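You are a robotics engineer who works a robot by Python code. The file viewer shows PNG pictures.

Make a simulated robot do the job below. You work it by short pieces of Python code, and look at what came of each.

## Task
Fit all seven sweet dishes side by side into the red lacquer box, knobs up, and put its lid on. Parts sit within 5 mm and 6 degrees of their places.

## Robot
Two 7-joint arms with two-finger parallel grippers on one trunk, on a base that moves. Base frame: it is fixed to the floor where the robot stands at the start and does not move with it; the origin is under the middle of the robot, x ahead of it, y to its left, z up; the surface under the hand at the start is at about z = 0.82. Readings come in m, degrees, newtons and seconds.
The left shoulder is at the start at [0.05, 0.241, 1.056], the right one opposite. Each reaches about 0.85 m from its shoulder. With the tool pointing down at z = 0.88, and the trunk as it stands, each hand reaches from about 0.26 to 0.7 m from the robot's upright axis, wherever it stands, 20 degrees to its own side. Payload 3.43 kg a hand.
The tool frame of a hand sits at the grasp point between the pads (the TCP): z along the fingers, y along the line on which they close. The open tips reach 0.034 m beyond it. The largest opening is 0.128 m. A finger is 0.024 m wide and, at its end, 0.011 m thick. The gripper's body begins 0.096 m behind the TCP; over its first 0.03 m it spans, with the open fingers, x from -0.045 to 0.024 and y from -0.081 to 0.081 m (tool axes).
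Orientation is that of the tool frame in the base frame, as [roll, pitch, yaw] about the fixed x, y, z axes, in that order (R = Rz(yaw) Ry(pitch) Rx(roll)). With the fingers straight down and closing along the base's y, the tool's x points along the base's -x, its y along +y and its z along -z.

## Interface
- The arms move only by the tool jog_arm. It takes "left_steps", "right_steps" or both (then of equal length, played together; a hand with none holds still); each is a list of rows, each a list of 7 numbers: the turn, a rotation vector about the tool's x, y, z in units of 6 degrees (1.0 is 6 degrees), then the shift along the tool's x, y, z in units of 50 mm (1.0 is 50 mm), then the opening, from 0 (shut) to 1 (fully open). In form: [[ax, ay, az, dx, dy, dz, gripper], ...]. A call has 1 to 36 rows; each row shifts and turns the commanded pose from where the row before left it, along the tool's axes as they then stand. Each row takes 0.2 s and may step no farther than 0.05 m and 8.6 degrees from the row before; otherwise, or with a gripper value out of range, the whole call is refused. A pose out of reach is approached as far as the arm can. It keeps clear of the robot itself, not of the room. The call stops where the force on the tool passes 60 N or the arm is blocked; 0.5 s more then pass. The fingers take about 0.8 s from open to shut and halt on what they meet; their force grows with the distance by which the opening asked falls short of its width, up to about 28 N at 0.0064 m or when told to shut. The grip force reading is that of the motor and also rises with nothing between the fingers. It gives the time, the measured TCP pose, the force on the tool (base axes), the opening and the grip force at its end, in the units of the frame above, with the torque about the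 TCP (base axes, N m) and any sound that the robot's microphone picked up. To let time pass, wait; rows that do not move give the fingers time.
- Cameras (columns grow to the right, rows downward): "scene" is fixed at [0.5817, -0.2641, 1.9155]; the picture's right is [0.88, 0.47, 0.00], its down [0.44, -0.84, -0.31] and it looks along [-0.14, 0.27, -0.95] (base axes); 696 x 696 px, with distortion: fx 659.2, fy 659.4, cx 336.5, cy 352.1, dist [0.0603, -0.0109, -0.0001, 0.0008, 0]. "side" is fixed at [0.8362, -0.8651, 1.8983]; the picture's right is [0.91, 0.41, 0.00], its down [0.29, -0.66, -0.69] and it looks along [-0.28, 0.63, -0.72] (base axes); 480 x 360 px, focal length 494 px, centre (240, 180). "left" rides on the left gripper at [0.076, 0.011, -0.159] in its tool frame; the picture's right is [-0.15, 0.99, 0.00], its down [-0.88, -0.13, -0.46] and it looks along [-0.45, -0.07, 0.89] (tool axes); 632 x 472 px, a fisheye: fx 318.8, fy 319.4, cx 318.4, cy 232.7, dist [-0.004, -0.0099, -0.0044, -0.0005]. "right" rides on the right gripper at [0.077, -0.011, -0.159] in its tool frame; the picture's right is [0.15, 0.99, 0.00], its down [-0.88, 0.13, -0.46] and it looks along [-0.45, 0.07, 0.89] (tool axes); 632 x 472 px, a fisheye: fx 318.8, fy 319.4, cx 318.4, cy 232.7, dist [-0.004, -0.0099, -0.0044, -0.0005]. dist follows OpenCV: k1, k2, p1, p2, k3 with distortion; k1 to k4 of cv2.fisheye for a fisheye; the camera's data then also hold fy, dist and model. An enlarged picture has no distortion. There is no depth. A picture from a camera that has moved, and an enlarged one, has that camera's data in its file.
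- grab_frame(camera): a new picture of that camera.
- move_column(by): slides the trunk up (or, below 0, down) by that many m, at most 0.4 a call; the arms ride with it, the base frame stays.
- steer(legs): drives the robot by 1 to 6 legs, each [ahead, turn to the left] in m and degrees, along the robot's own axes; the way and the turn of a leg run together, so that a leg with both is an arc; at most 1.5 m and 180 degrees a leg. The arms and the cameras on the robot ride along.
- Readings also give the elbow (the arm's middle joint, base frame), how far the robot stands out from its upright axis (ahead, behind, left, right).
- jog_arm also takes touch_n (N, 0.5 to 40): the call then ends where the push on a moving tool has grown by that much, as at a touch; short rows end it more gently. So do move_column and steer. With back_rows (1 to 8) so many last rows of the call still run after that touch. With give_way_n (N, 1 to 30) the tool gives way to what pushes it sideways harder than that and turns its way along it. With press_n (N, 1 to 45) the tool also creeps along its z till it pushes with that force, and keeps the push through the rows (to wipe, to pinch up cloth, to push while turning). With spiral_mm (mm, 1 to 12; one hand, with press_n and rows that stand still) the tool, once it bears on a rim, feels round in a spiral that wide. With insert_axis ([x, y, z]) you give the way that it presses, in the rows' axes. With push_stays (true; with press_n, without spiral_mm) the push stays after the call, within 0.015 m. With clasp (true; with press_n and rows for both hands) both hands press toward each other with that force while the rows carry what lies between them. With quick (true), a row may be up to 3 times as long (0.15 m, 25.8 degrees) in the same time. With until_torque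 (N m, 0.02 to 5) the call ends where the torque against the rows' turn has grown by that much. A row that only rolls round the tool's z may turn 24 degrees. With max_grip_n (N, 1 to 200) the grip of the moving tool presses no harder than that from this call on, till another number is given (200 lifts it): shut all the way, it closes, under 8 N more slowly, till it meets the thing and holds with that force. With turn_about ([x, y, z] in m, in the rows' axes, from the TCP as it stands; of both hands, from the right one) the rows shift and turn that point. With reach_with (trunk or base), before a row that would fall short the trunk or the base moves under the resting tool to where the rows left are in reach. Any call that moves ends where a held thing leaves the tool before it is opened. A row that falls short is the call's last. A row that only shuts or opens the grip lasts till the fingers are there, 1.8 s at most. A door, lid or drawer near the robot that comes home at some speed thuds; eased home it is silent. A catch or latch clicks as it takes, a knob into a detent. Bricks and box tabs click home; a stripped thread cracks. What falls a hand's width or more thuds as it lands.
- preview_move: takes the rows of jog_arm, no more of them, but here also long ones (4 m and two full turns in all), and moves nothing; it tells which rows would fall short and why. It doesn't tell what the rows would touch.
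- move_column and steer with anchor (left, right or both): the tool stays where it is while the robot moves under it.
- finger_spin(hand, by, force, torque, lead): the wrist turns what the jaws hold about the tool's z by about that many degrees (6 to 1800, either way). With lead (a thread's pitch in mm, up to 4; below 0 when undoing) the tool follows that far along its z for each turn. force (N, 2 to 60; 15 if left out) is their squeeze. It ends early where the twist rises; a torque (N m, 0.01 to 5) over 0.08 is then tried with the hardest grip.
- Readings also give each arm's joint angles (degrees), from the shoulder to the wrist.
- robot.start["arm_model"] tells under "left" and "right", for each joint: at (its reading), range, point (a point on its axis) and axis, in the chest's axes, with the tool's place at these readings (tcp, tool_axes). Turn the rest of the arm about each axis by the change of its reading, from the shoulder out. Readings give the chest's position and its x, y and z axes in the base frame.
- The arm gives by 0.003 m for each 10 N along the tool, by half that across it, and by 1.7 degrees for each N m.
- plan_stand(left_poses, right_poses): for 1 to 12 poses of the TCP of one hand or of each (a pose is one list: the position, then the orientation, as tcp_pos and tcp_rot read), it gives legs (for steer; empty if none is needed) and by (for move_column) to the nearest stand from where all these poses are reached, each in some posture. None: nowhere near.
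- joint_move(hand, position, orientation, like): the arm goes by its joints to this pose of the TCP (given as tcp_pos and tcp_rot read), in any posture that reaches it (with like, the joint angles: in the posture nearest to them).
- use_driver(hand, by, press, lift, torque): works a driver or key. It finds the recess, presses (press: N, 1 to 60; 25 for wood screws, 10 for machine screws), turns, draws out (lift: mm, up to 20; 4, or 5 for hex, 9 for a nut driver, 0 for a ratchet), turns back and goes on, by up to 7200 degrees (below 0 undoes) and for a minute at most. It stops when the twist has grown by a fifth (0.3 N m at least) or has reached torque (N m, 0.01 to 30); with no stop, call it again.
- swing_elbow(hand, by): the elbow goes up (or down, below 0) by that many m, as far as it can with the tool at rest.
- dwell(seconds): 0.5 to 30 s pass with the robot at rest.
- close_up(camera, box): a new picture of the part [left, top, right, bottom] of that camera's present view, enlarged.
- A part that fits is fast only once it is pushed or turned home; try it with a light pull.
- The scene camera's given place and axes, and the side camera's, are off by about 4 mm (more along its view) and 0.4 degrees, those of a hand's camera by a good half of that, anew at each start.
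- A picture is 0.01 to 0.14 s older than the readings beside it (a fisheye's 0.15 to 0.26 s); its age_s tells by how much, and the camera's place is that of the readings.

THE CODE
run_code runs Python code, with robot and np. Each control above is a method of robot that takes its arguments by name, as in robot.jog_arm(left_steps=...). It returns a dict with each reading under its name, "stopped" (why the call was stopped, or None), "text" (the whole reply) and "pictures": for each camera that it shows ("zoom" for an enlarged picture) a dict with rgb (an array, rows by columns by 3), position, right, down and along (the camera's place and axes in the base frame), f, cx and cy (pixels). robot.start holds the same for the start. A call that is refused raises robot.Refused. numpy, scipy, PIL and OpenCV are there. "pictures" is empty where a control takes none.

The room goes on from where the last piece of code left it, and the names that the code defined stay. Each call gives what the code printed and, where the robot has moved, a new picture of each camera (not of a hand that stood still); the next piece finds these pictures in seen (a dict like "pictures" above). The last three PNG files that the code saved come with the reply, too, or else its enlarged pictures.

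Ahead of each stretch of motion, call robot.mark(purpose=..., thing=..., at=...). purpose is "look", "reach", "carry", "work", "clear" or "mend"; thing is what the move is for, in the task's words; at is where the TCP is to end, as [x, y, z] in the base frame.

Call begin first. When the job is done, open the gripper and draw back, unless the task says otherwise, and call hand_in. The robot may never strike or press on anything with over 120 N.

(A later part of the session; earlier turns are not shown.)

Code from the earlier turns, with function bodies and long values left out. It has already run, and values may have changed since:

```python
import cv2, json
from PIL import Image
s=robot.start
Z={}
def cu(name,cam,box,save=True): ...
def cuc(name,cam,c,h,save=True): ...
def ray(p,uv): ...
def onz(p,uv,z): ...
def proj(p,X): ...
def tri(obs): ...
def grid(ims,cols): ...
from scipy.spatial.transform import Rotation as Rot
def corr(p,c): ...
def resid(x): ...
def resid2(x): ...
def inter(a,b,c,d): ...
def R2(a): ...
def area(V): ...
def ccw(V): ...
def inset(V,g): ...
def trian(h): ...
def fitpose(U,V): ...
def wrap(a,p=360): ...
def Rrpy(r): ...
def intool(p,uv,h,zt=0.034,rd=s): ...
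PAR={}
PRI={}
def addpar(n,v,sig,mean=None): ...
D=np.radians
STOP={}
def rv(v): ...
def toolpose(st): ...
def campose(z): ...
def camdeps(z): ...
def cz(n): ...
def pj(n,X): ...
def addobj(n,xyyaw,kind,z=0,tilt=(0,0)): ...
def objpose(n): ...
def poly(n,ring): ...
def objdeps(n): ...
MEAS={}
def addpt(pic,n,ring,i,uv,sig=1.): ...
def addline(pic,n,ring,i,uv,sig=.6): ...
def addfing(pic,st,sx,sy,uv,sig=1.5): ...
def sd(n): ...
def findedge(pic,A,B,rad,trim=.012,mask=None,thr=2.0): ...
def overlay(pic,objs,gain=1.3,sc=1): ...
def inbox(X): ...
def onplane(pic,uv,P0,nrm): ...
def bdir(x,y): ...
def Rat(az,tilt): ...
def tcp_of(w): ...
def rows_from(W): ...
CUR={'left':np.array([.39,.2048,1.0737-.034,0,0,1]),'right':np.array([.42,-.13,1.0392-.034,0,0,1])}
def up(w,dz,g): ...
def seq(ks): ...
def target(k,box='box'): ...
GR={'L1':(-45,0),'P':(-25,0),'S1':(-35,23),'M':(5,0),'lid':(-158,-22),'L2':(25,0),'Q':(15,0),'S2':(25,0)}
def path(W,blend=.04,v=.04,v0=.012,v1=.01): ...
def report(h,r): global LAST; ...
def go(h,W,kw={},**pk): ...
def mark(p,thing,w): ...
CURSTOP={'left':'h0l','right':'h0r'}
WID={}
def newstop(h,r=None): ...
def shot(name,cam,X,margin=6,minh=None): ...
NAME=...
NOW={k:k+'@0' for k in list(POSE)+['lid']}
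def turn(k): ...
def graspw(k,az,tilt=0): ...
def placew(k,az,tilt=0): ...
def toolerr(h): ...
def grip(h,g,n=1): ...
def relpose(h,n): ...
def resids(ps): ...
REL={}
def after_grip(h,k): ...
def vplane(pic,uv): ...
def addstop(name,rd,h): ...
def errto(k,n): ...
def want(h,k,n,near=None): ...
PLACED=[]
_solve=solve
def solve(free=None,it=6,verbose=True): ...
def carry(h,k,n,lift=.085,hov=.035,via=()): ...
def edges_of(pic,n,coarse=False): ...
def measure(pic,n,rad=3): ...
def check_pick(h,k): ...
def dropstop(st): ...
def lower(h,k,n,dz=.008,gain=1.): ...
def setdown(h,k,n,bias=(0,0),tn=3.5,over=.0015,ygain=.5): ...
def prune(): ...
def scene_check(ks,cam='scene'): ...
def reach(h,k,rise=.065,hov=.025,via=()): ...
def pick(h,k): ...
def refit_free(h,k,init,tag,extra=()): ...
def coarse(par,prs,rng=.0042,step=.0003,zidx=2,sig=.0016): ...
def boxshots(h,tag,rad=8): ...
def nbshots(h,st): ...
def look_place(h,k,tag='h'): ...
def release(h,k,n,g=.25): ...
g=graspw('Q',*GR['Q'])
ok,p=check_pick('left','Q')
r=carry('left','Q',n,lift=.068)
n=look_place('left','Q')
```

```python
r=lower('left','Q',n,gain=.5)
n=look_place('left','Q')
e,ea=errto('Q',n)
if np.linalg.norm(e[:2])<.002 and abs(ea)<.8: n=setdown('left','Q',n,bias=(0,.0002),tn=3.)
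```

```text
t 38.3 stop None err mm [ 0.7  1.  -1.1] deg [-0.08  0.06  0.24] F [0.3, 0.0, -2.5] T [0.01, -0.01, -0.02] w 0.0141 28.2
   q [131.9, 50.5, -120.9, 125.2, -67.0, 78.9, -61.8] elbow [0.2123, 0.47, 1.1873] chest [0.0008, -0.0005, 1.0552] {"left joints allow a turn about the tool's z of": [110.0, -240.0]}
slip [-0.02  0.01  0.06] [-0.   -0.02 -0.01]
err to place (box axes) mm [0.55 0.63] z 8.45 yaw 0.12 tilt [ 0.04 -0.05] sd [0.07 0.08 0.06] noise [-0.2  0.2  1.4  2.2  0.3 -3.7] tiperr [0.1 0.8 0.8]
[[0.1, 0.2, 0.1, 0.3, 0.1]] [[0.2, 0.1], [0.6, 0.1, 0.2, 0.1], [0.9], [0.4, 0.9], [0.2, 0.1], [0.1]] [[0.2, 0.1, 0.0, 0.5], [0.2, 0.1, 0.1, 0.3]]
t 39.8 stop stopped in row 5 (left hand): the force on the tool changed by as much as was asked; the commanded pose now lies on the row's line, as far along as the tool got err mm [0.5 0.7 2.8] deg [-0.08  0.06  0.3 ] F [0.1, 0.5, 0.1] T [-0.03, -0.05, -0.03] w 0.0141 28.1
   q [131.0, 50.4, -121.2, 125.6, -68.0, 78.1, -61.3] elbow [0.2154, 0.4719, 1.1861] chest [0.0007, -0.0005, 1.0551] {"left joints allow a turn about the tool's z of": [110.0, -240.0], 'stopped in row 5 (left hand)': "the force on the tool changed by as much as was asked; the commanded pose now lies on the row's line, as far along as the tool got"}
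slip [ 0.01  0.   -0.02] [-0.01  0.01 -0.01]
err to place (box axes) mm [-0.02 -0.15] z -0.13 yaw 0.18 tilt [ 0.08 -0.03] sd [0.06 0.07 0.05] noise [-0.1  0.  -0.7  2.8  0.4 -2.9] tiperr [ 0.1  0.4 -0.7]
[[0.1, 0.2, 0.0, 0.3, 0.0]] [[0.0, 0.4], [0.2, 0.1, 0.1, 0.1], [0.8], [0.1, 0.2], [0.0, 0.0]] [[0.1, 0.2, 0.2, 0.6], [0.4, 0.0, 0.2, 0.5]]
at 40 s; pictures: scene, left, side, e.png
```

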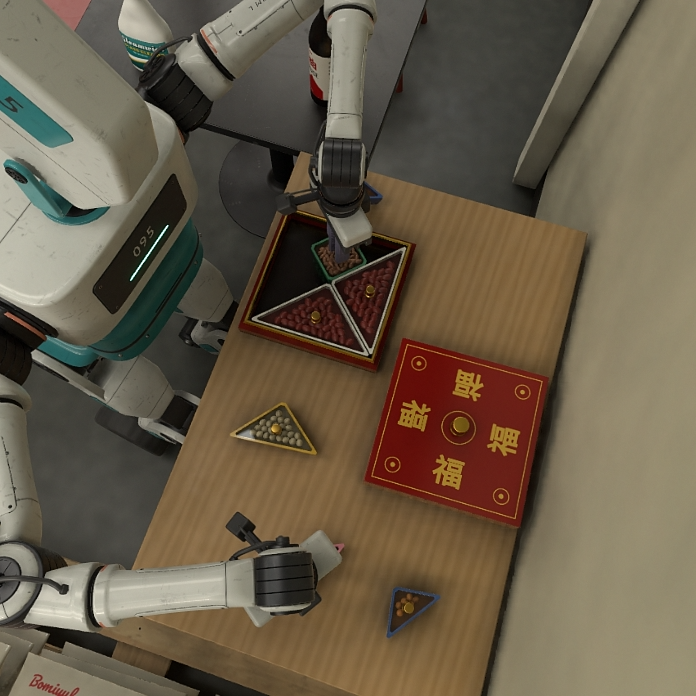

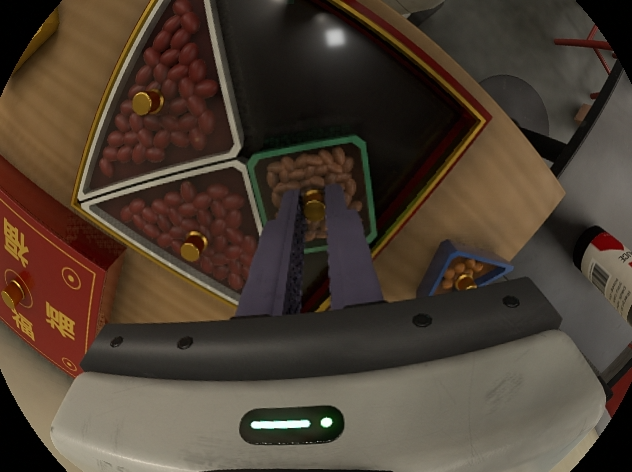

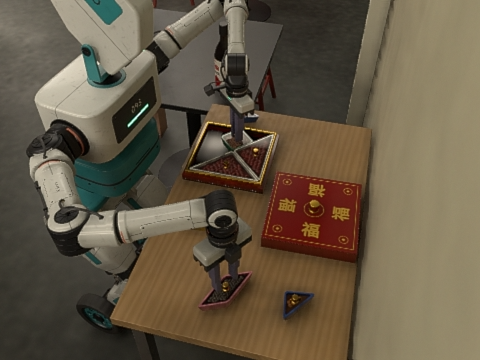

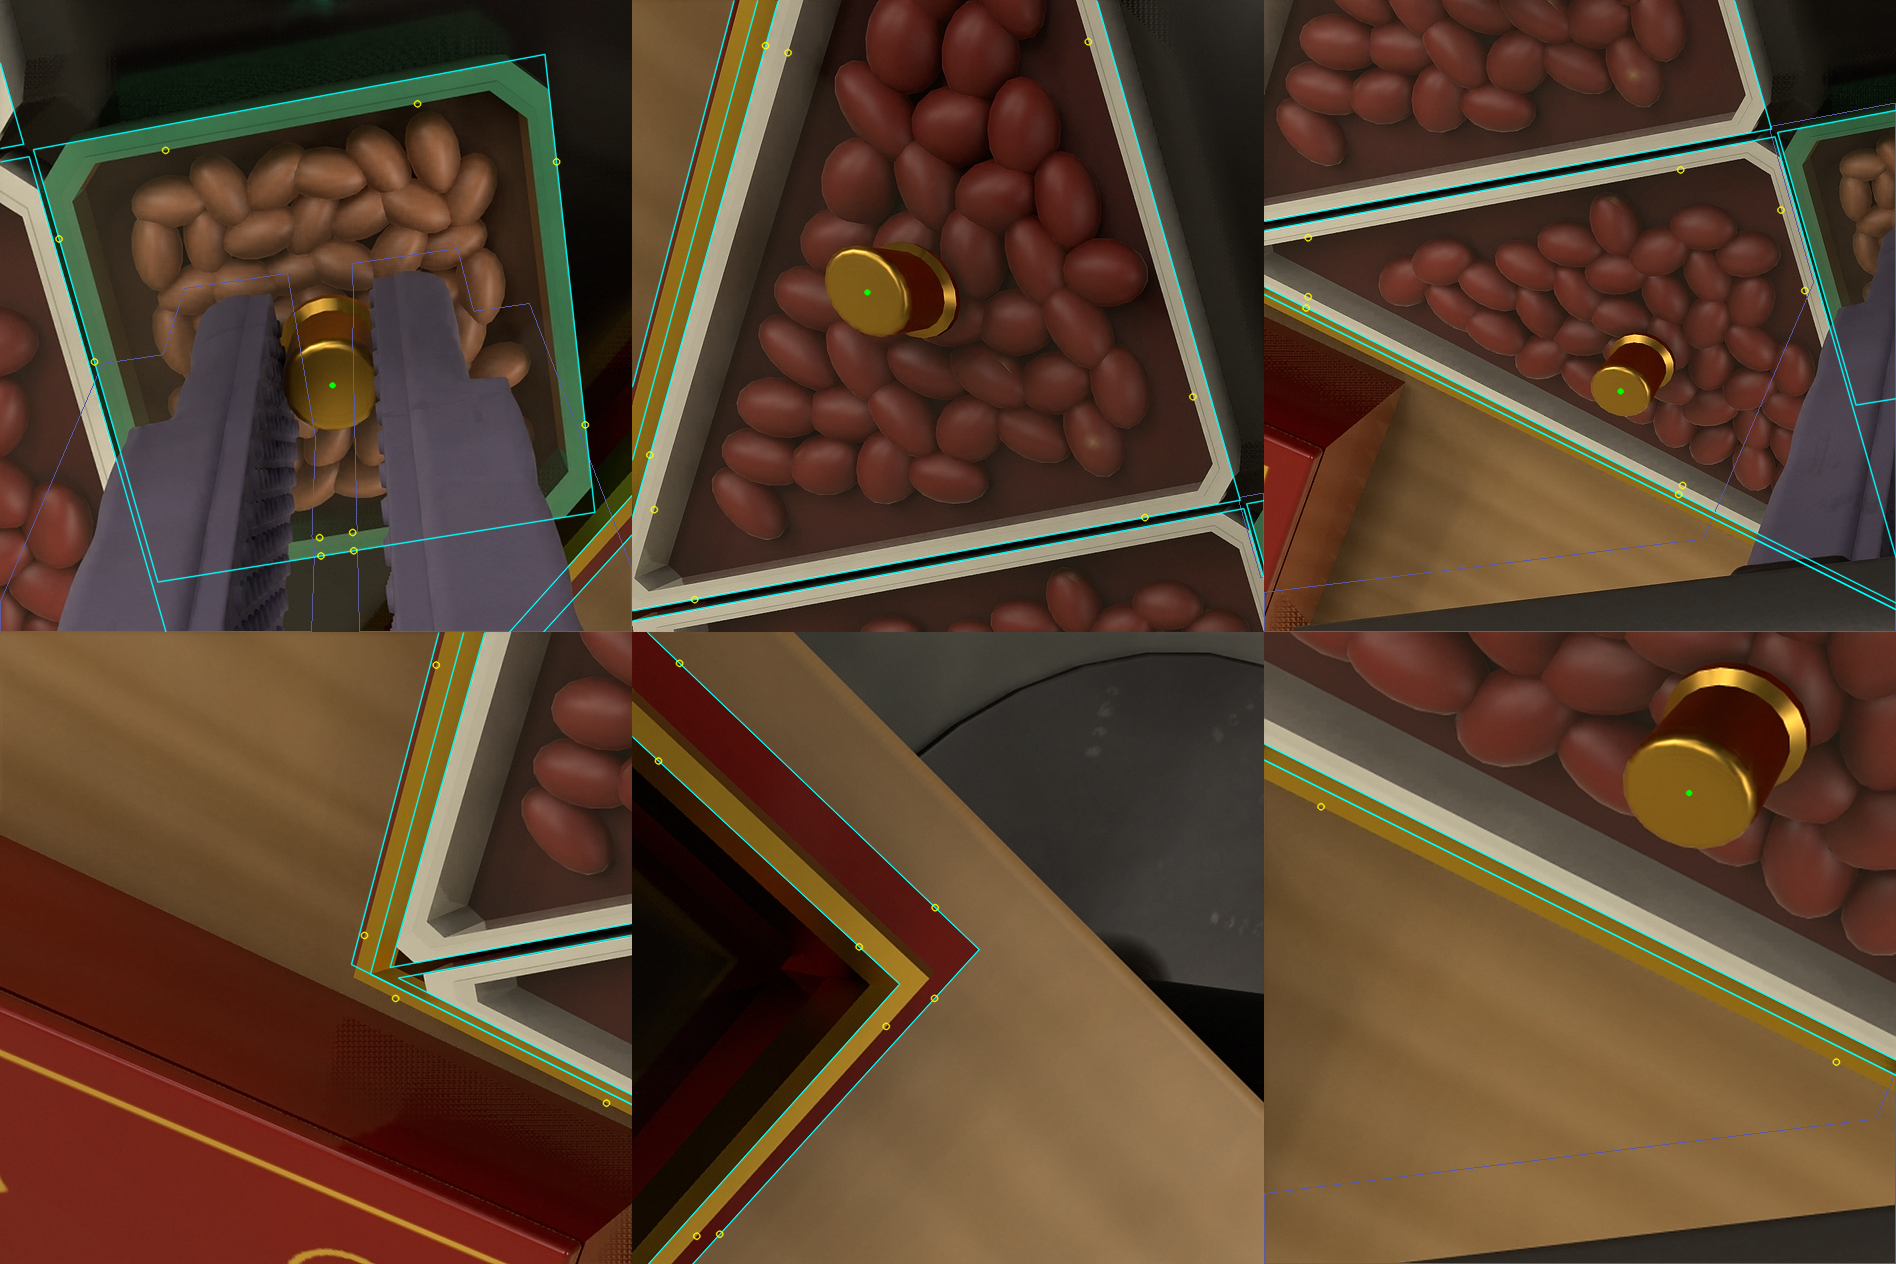

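```python
release('left','Q',n); prune(); solve(it=2)
def fk(h,q):
    m=s['arm_model'][h]; R=np.eye(3); t=np.zeros(3); pts=[];axs=[]
    for i in range(7):
        p=np.array(m['point'][i]);a=np.array(m['axis'][i]); pts.append(R@p+t); axs.append(R@a)
        Ri=rv(a/np.linalg.norm(a)*D(q[i]-m['at'][i])); t=t+R@(p-Ri@p); R=R@Ri
    return R@m['tcp']+t,R@np.array(m['tool_axes']).T,np.array(pts),np.array(axs)
def sim(h,q,P,chz):
    q=np.array(q,float); out=[]; ch=np.array([.0008,0,chz])
    for w in P:
        tt,Rt=tcp_of(w)
        for _ in range(8):
            t,R,pts,axs=fk(h,q); e=np.r_[tt-ch-t,Rot.from_matrix(Rt@R.T).as_rotvec()]
            J=np.r_[np.cross(axs,t-pts).T,axs.T]; q+=np.degrees(J.T@np.linalg.solve(J@J.T+1e-6*np.eye(6),e))
        out.append((q.copy(),pts[3]+ch,pts[5]+ch))
    return out
q0=LAST['left_joint angles']; g=graspw('S2',*GR['S2'])
for dz in (0,.06):
    P=path([up(CUR['left'],dz,.3),up(CUR['left'],.061,.3),up(g,.069,.3),up(g,0,.3)],v=.015)
    o=sim('left',q0,P,1.0555+dz); print(dz,o[-1],min(np.linalg.norm(e+(w-e)*u-[.14,.572,1.022]) for _,e,w in o for u in (0,.1,.2)))
```

```text
t 40.6 stop None err mm [0.5 0.8 1.4] deg [ 0.06  0.08 -0.3 ] F [1.1, -0.6, 1.5] T [0.03, -0.02, 0.02] w 0.0318 0.1
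   q [131.0, 50.5, -121.1, 125.6, -68.1, 78.1, -61.7] elbow [0.2154, 0.4719, 1.1861] chest [0.0007, -0.0005, 1.0551] {'left_mean force': [-0.13, -0.06, -0.13], 'right_mean force': [-0.13, 0.18, 0.27], "left joints allow a turn about the tool's z of": [110.0, -240.0]}
released Q [-0.01 -0.18] -0.32 [[0.2, 0.2, 0.1, 0.6, 0.7]] [[0.2, 0.1], [0.1, 0.1, 0.1, 0.1], [0.5], [0.0, 0.1], [0.1, 0.1], [0.5, 0.2, 0.3, 0.4], [0.3, 0.3, 0.1, 0.5]]
n 924 med 0.15 >3: 2
0 (array([ 136.0699,   83.6971, -123.6216,  129.7856,  -78.6088,   96.442 , -109.6977]), array([0.0939, 0.5475, 1.0843]), array([0.3172, 0.3496, 1.1219])) 0.08129828575174819
0.06 (array([ 131.0482,   84.7949, -131.1988,  131.3837,  -87.6204,   87.5391, -109.7413]), array([0.092 , 0.5485, 1.1339]), array([0.3172, 0.3496, 1.1219])) 0.12161503473172103
at 41 s; pictures: scene, left, side, 221_zoom.png, 222_zoom.png, 223_zoom.png
```

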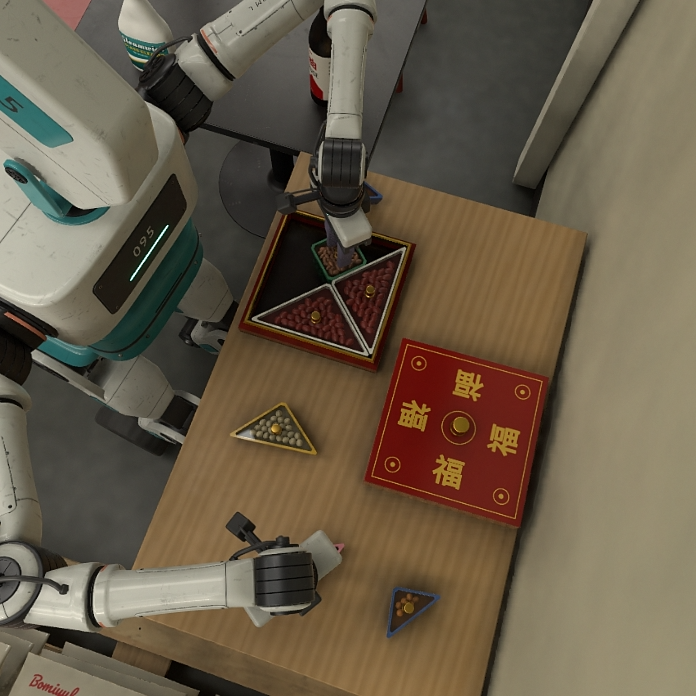

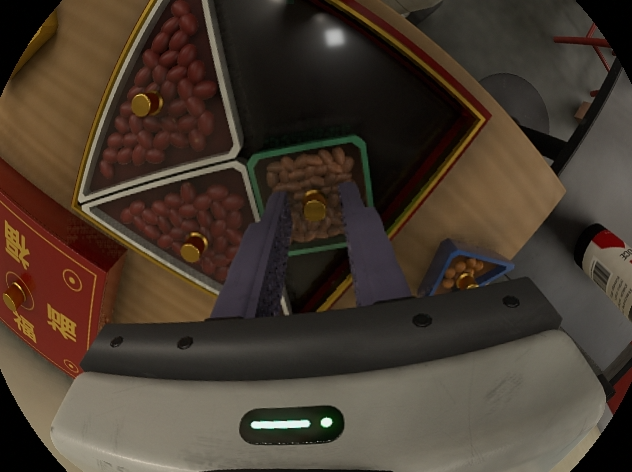

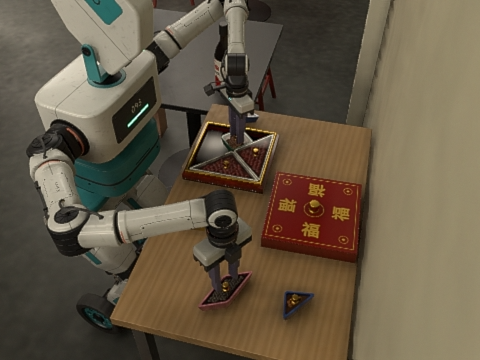

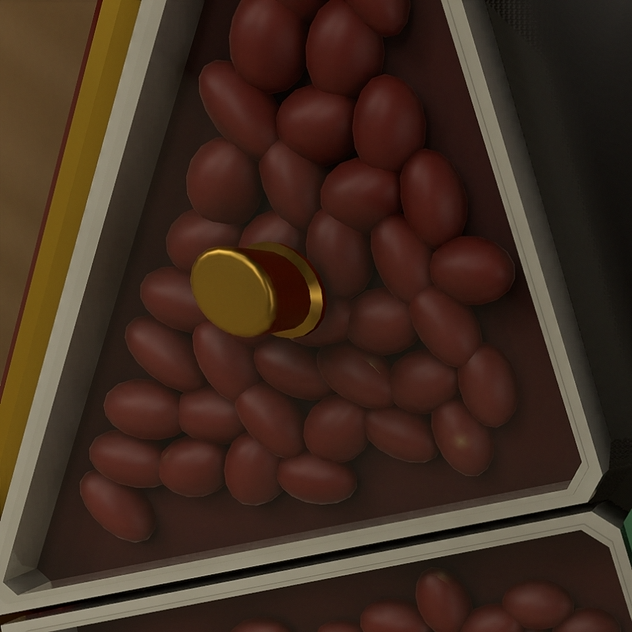

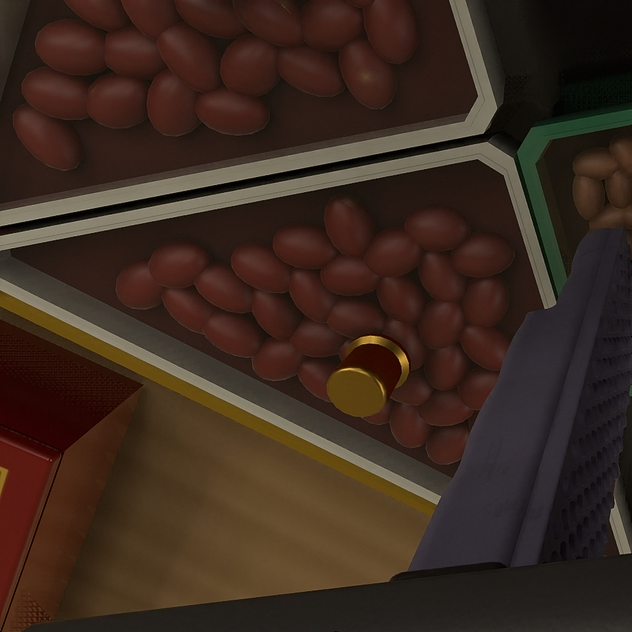

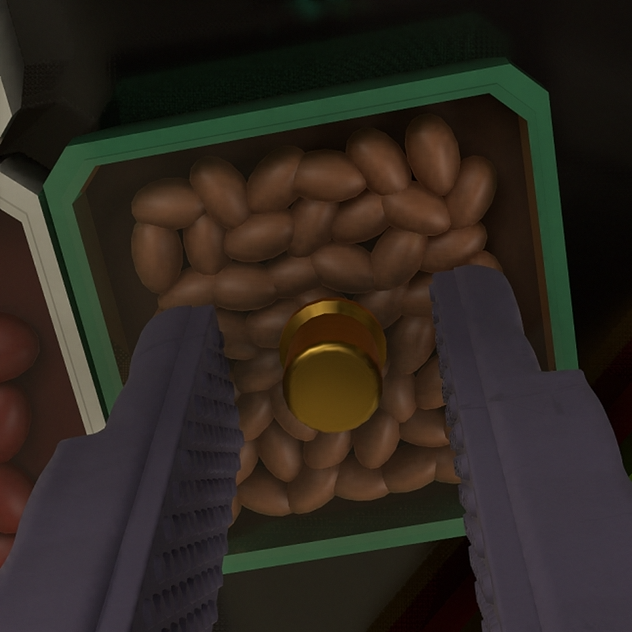

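```python
mark('clear',NAME['Q'],up(CUR['left'],.06,.25))
r=robot.move_column(by=.06)
for h in CUR: CUR[h][2]+=.06
report('right',r); newstop('right',r); report('left',r); newstop('left',r)
GR['S2']=(48,0)
scene_check(['S2'],'left')
g=graspw('S2',*GR['S2']); mark('reach',NAME['S2'],g)
r=go('left',[up(g,.055,.32),up(g,.025,.32)],blend=.035)
ok,p=check_pick('left','S2')
Image.fromarray(overlay(p,[NOW['S2']])).save('e.png')
```

```text
t 41.9 stop None err mm [-0.1 -1.7  0.5] deg [ 0.23 -0.22 -0.3 ] F [-0.2, 0.2, -0.5] T [-0.01, -0.03, 0.02] w 0.0403 0.1
   q [103.9, 43.1, -95.4, 75.4, -81.1, 96.3, -122.4] elbow [0.2825, -0.4381, 1.1689] chest [-0.0007, 0.0001, 1.1148] {}
t 41.9 stop None err mm [ 1.2 -0.7  0.5] deg [ 0.12  0.16 -0.3 ] F [-0.5, 0.7, -0.6] T [0.0, -0.03, 0.06] w 0.0318 0.0
   q [131.2, 50.3, -121.4, 125.6, -67.9, 78.0, -61.8] elbow [0.2165, 0.4679, 1.2477] chest [-0.0007, 0.0001, 1.1148] {}
S2 [[3.6, 0.8, 1.0, 3.4, 0.4]]; 
t 43.7 stop None err mm [-0.2 -0.4  3.7] deg [ 0.15 -0.13 -0.3 ] F [0.1, 0.4, 0.3] T [0.0, -0.02, 0.0] w 0.0402 0.1
   q [132.3, 84.7, -126.2, 131.1, -83.5, 92.0, -86.9] elbow [0.0909, 0.5469, 1.1351] chest [-0.0008, 0.0001, 1.1148] {"left joints allow a turn about the tool's z of": [80.0, -260.0]}
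check S2 True edges 4 sides 3 [0.1 0.9 0.2 0.5] tip err [1.53 0.14 2.92] [ 0.15 -0.19 -0.2 ] noise [ 1.49  0.26  1.08 -0.03 -1.02  1.79]
at 44 s; pictures: scene, right, left, side, e.png
```

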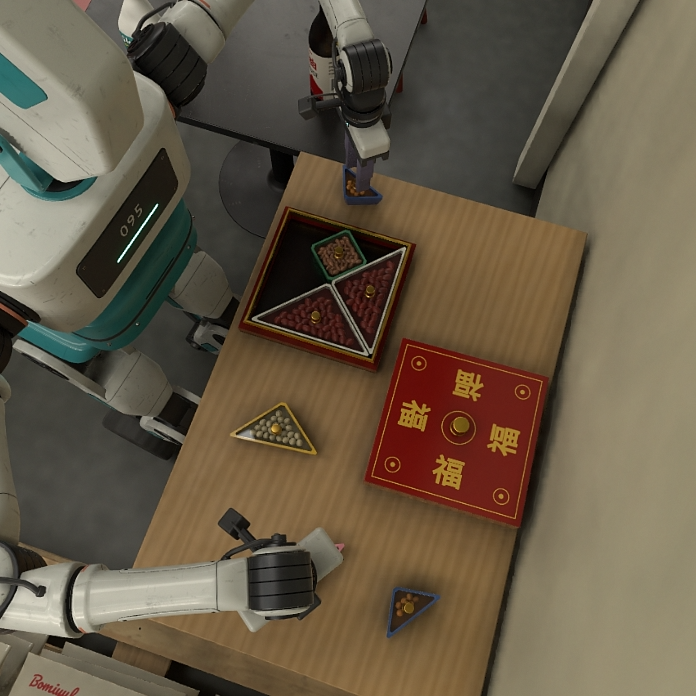

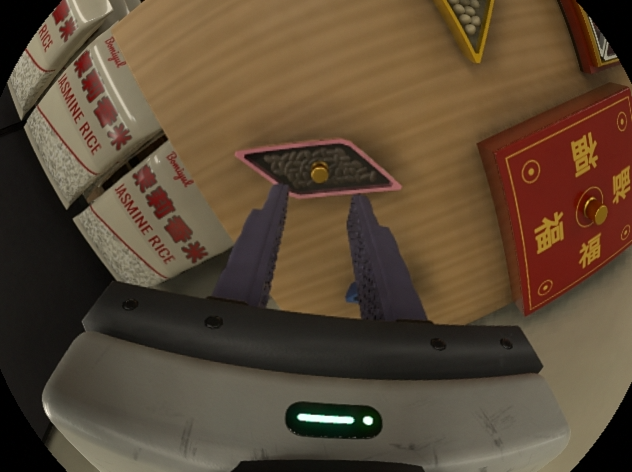

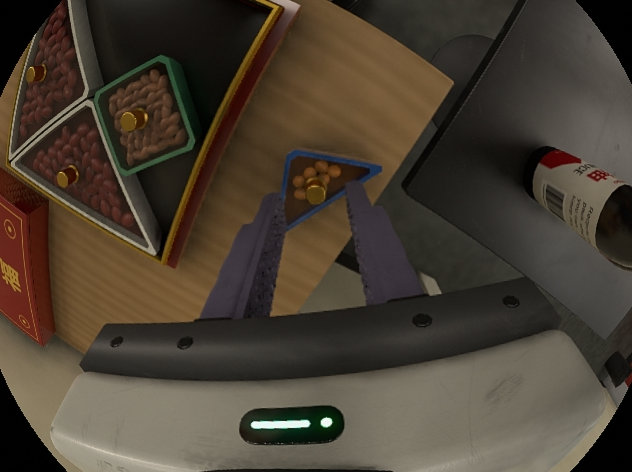

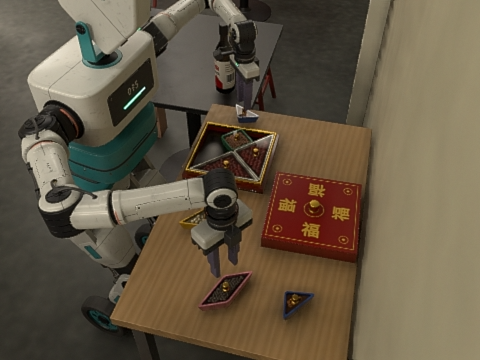

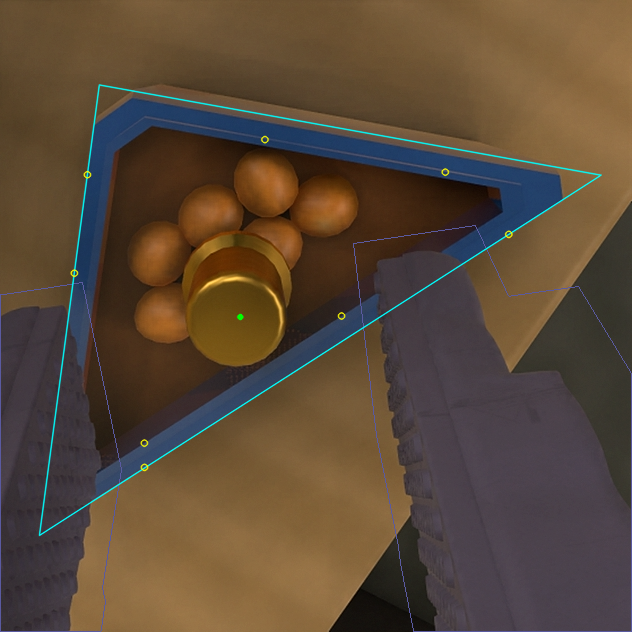

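```python
def check_pick(h,k,extra=()):
    st=newstop(h); n=NOW[k]; p=shot(k+st,h,poly(n,'o'),minh=60)
    prs=[(p,n)]+[(q,NOW['box']) for q in boxshots(h,st)]+nbshots(h,st)+[(shot(o+st,h,poly(NOW[o],'o')),NOW[o]) for o in extra]
    coarse(st,prs,sig=.002)
    for rad in (3,2.5):
        for q,o in prs: measure(q,o,rad)
        _solve([st],it=4,verbose=False)
    rs=[np.abs(me[1]()).max() for kk,me in MEAS.items() if kk[0]==p]
    sides=len({kk[3] for kk in MEAS if kk[0]==p})
    ok=sides>=3 and np.median(rs)<2.5
    e=toolerr(h); print('check',k,ok,'sides',sides,resids([q for q,_ in prs]),'tip err',(e[0]*1000).round(2),e[1].round(2),'noise',(PAR[st]*1000).round(2),'sd',(sd(st)[:3]*1000).round(2))
    return ok,p
dropstop(CURSTOP['left'])
ok,p=check_pick('left','S2')
Image.fromarray(overlay(p,[NOW['S2']],sc=2)).save('e.png')
```

```text
check S2 True sides 3 [[0.3, 1.0, 0.5, 0.6], [0.1, 0.4], [], [0.6, 0.1], [2.8, 1.5, 2.3, 2.1]] tip err [-0.06 -0.58  6.2 ] [ 0.07 -0.1  -0.26] noise [-0.03 -0.42  4.36 -1.4   0.58  0.68] sd [0.13 0.1  0.15]
at 44 s; pictures: e.png
```

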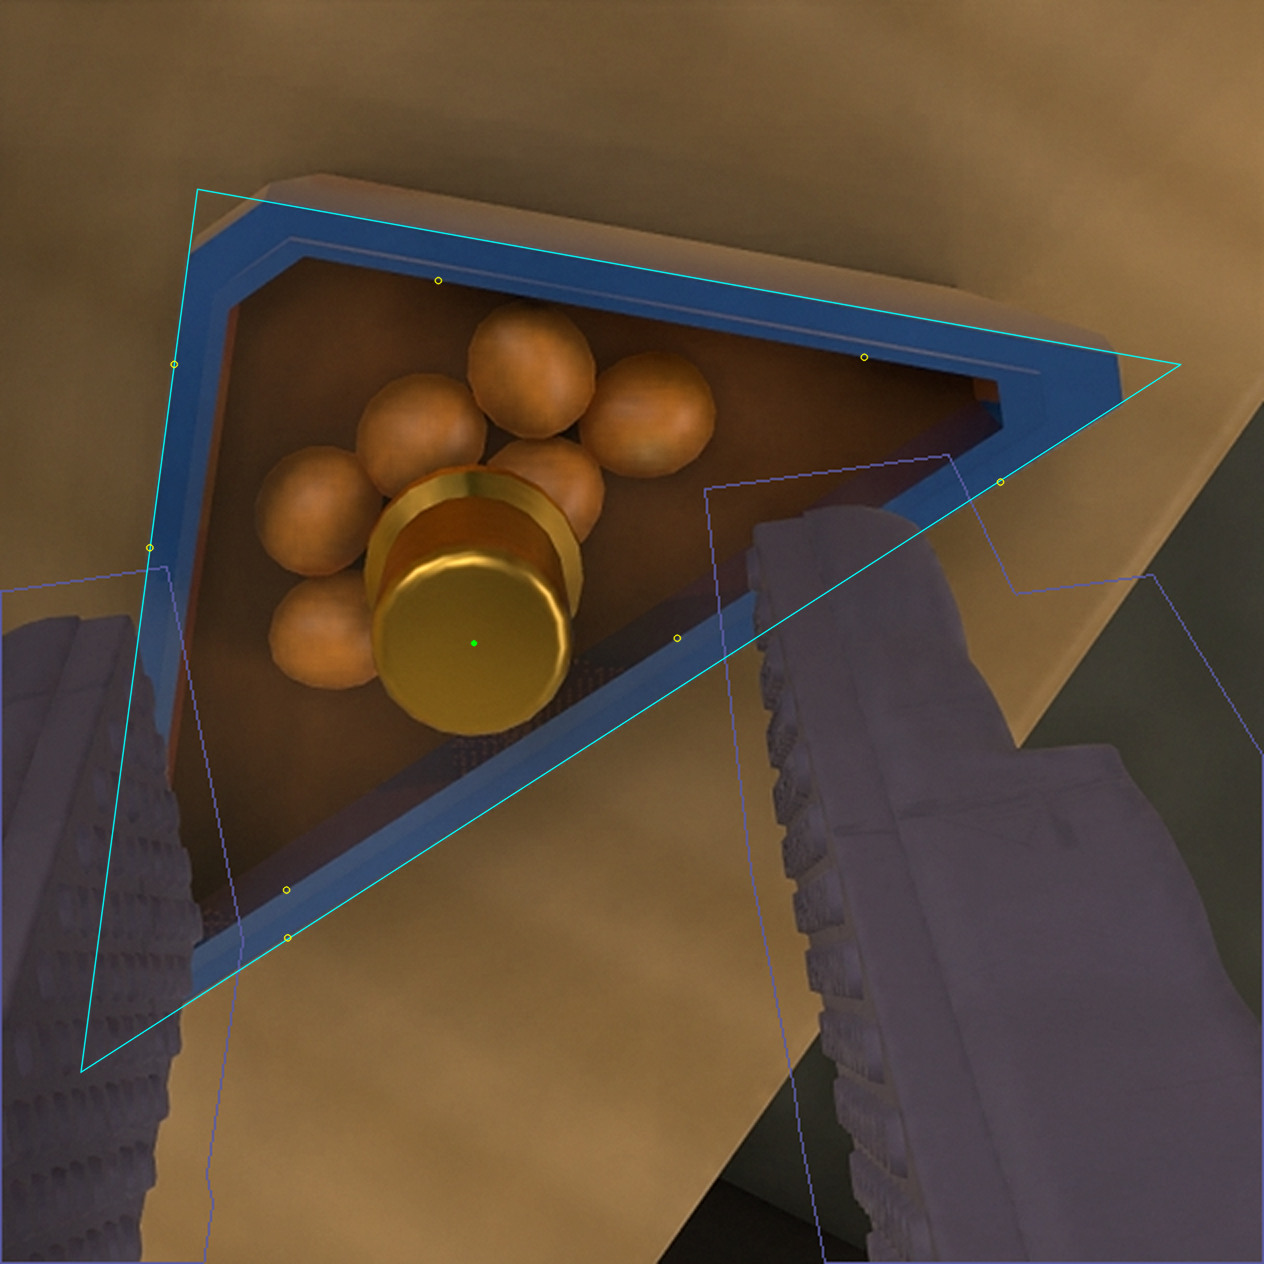

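```python
st=CURSTOP['left']; t,R=toolpose(st)
print('fit',t,'read',LAST['left_tcp_pos'],'cmd',tcp_of(CUR['left'])[0],'fk',fk('left',LAST['left_joint angles'])[0]+LAST['chest position'],'cam',Z[p]['position']-R@[.076,.012,-.159])
def fing_overlay(h,cam,objs=()):
    st=CURSTOP[h]; t,R=toolpose(st); w=WID[st]/2
    X=np.array([[sx*.0117,sy*w,.034] for sy in(1,-1) for sx in (1,-1)])@R.T+t
    q=shot('fo'+cam,cam,X,minh=30 if cam!='scene' else None); im=overlay(q,objs,sc=2)
    for u in pj(q,X): cv2.circle(im,tuple(int(v) for v in u*2+.5),3,(255,0,0),-1)
    return im
Image.fromarray(grid([fing_overlay('left','side',[NOW['S2']]),overlay(st+'Q',[NOW['Q'],NOW['L2'],'box'])],2)).save('e.png')
```

```text
fit [0.3171 0.349  0.9171] read [0.317, 0.3492, 0.9146] cmd [0.3172 0.3496 0.9109] fk [0.3158 0.3491 0.9138] cam [0.3176 0.3494 0.9136]
at 44 s; pictures: e.png
```

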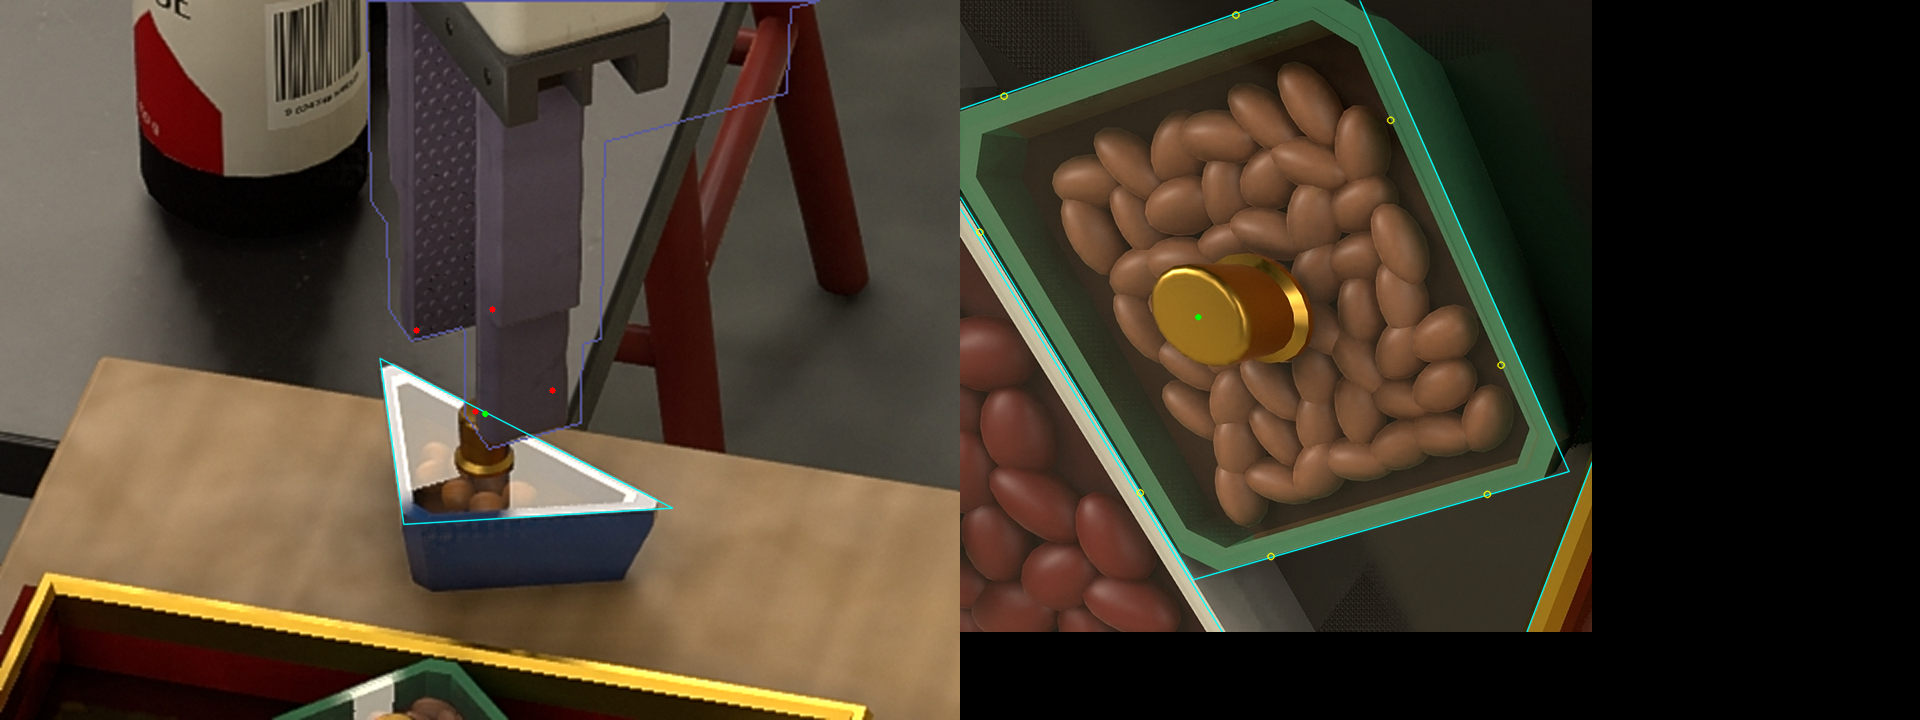

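```python
g=graspw('S2',*GR['S2']); mark('reach',NAME['S2'],g); g[:3]-=[0,-.0004,.005]
r=go('left',[up(g,0,.32)],v0=.008,v1=.005)
_addstop=addstop
def addstop(name,rd,h):
    STOP[name]=(np.array(rd[h+'_tcp_pos']),Rrpy(rd[h+'_tcp_rot'])); addpar(name,np.zeros(6),[.0014]*3+[D(.12)]*3)
ok,p=check_pick('left','S2'); rel=relpose('left',NOW['S2'])[0]; print(rel)
assert .036<rel[2]<.0412 and np.abs(rel[:2]).max()<.003
r=grip('left',0); n,ps=after_grip('left','S2')
r=carry('left','S2',n,lift=.072)
n=look_place('left','S2')
```

```text
t 44.8 stop None err mm [ 1.4 -0.1  1.7] deg [ 0.29 -0.13 -0.3 ] F [0.1, 0.3, 2.8] T [0.04, 0.01, -0.04] w 0.0398 0.1
   q [127.8, 84.7, -128.3, 131.1, -88.2, 87.4, -87.0] elbow [0.0911, 0.5468, 1.1308] chest [-0.001, -0.0, 1.1148] {"left joints allow a turn about the tool's z of": [80.0, -250.0]}
check S2 True sides 3 [[0.1, 0.2, 0.4, 0.5], [0.1, 0.1], [0.1], [0.5, 0.1, 0.5, 0.2, 0.1]] tip err [1.39 0.08 1.65] [ 0.12 -0.19 -0.27] noise [-0.15  0.11 -0.03 -3.   -1.04  0.56] sd [0.08 0.06 0.14]
[0.0013 0.0007 0.0356]
Traceback (most recent call last):
  File "code39", line 8, in <module>
    assert .036<rel[2]<.0412 and np.abs(rel[:2]).max()<.003
           ^^^^^^^^^^^^^^^^^^^^^^^^^^^^^^^^^^^^^^^^^^^^^^^^
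AssertionError
at 45 s; pictures: scene, left, side, 238_zoom.png, 239_zoom.png, 240_zoom.png
```

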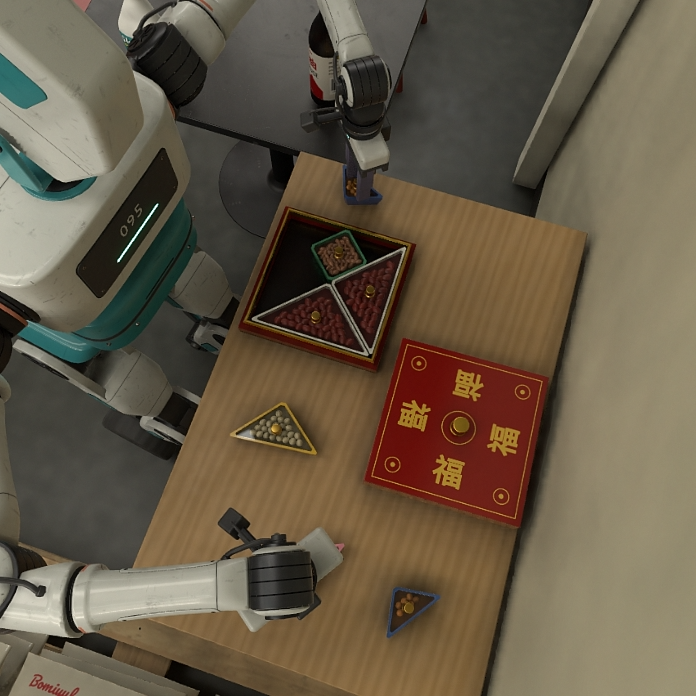

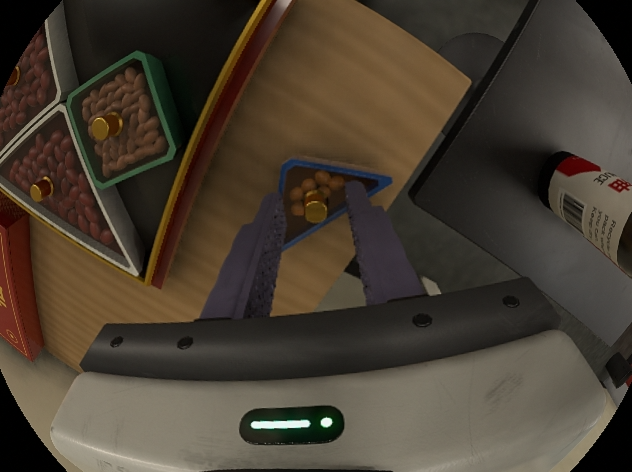

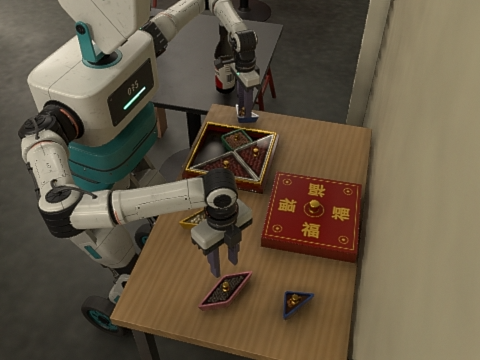

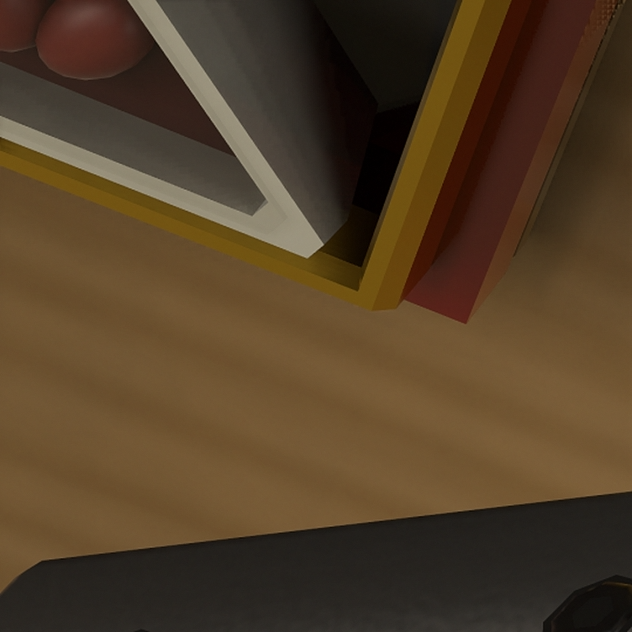

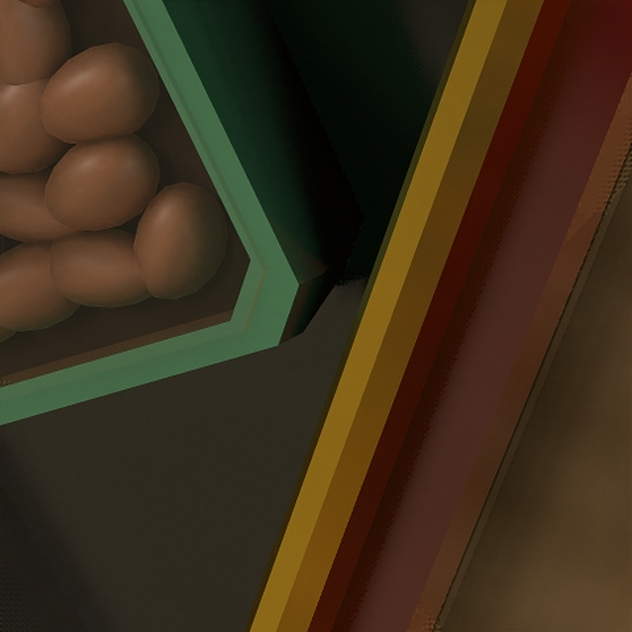

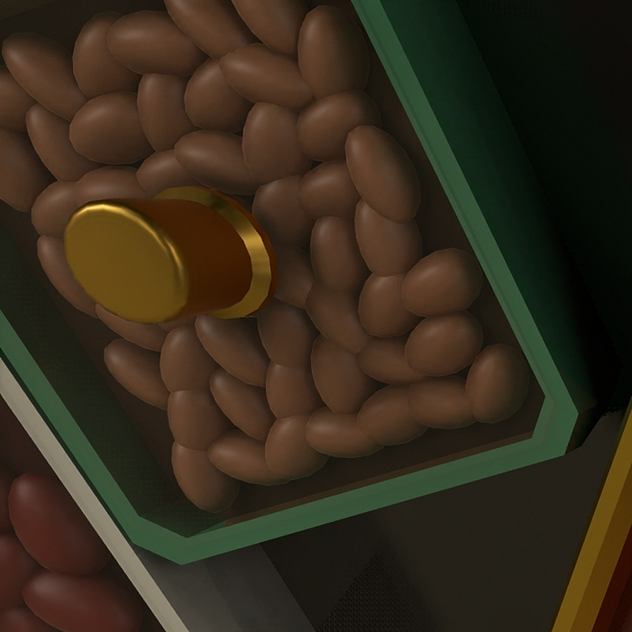

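```python
w=up(CUR['left'],.0038,.28); w[:2]+=[-.0009,0]
r=robot.jog_arm(left_steps=rows_from([CUR['left'],w])+[[0,0,0,0,0,0,0]]); CUR['left']=np.r_[w[:5],0]; report('left',r)
def after_grip(h,k):
    st=newstop(h); prs=[(q,NOW['box']) for q in boxshots(h,st)]+nbshots(h,st)
    t,R=toolpose(st); to,Ro=objpose(NOW[k]); to=to-R[:,1]*((to-t)@R[:,1])
    n,ps=refit_free(h,k,(to,Ro),'g'); REL[h]=relpose(h,n)
    print('grip',PAR[n][[0,1,3]],'yaw chg',wrap(np.degrees(PAR[n][2]-PAR[NOW[k]][2])).round(2),'tilt',np.degrees(PAR[n][4:]).round(2),'rel',(REL[h][0]*1000).round(1),resids(ps))
    return n,ps
def refit_free(h,k,init,tag,extra=()):
    st=CURSTOP[h]; n='%s@%s'%(k,tag+st); t,R=init
    yaw=np.arctan2(R[1,0],R[0,0]); tl=Rot.from_matrix(R@rv([0,0,-yaw])).as_rotvec()
    addobj(n,[t[0],t[1],yaw],'free',t[2],tl[:2]); PRI[n][1][3:]=[.002,.006,.006]
    p=shot(n,h,poly(n,'o')); coarse(n,[(p,n)],zidx=3,sig=.003)
    for rad in (4,3,2.5): c=measure(p,n,rad); _solve([n],it=4,verbose=False)
    return n,[p]
n,ps=after_grip('left','S2')
assert .012<r['left_gripper_width']<.0165
r=carry('left','S2',n,lift=.072)
n=look_place('left','S2')
```

```text
t 45.7 stop None err mm [ 2.3 -0.8  1.4] deg [ 0.22 -0.2  -0.3 ] F [-0.5, -0.7, 0.7] T [-0.01, -0.04, -0.04] w 0.0135 28.0
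   q [128.1, 84.9, -127.9, 131.4, -87.7, 88.0, -86.9] elbow [0.0911, 0.5468, 1.1308] chest [-0.0009, 0.0001, 1.1148] {"left joints allow a turn about the tool's z of": [80.0, -250.0]}
grip [0.3185 0.349  0.8476] yaw chg -0.1 tilt [-0.   -0.02] rel [ 0.4 -0.  38.5] [[0.1, 0.3, 0.1, 0.3]]
t 48.0 stop None err mm [-1.1  0.2  2.2] deg [ 0.11 -0.34 -0.24] F [0.0, 0.2, -0.5] T [0.02, 0.0, 0.03] w 0.0135 27.9
   q [120.9, 56.2, -117.1, 116.8, -75.7, 81.9, -51.0] elbow [0.2133, 0.4896, 1.2016] chest [-0.001, 0.0003, 1.1151] {"left joints allow a turn about the tool's z of": [120.0, -230.0]}
slip [-0.05  0.02 -0.01] [ 0.01 -0.   -0.  ]
err to place (box axes) mm [-0.41  0.25] z 36.83 yaw -0.09 tilt [-0.07 -0.01] sd [0.1  0.1  0.09] noise [ 0.6 -0.2 -0.4  1.8  4.8 -2.7] tiperr [-0.4  0.1  1.8]
[[0.0, 0.3, 0.1, 0.3]] [[0.1, 0.1], [0.2, 0.3, 0.1, 0.1], [0.4, 0.1], [0.2, 0.2]] [[0.4, 0.2, 0.2, 0.2], [0.4, 0.5, 0.1, 0.0]]
at 48 s; pictures: scene, left, side, e.png
```

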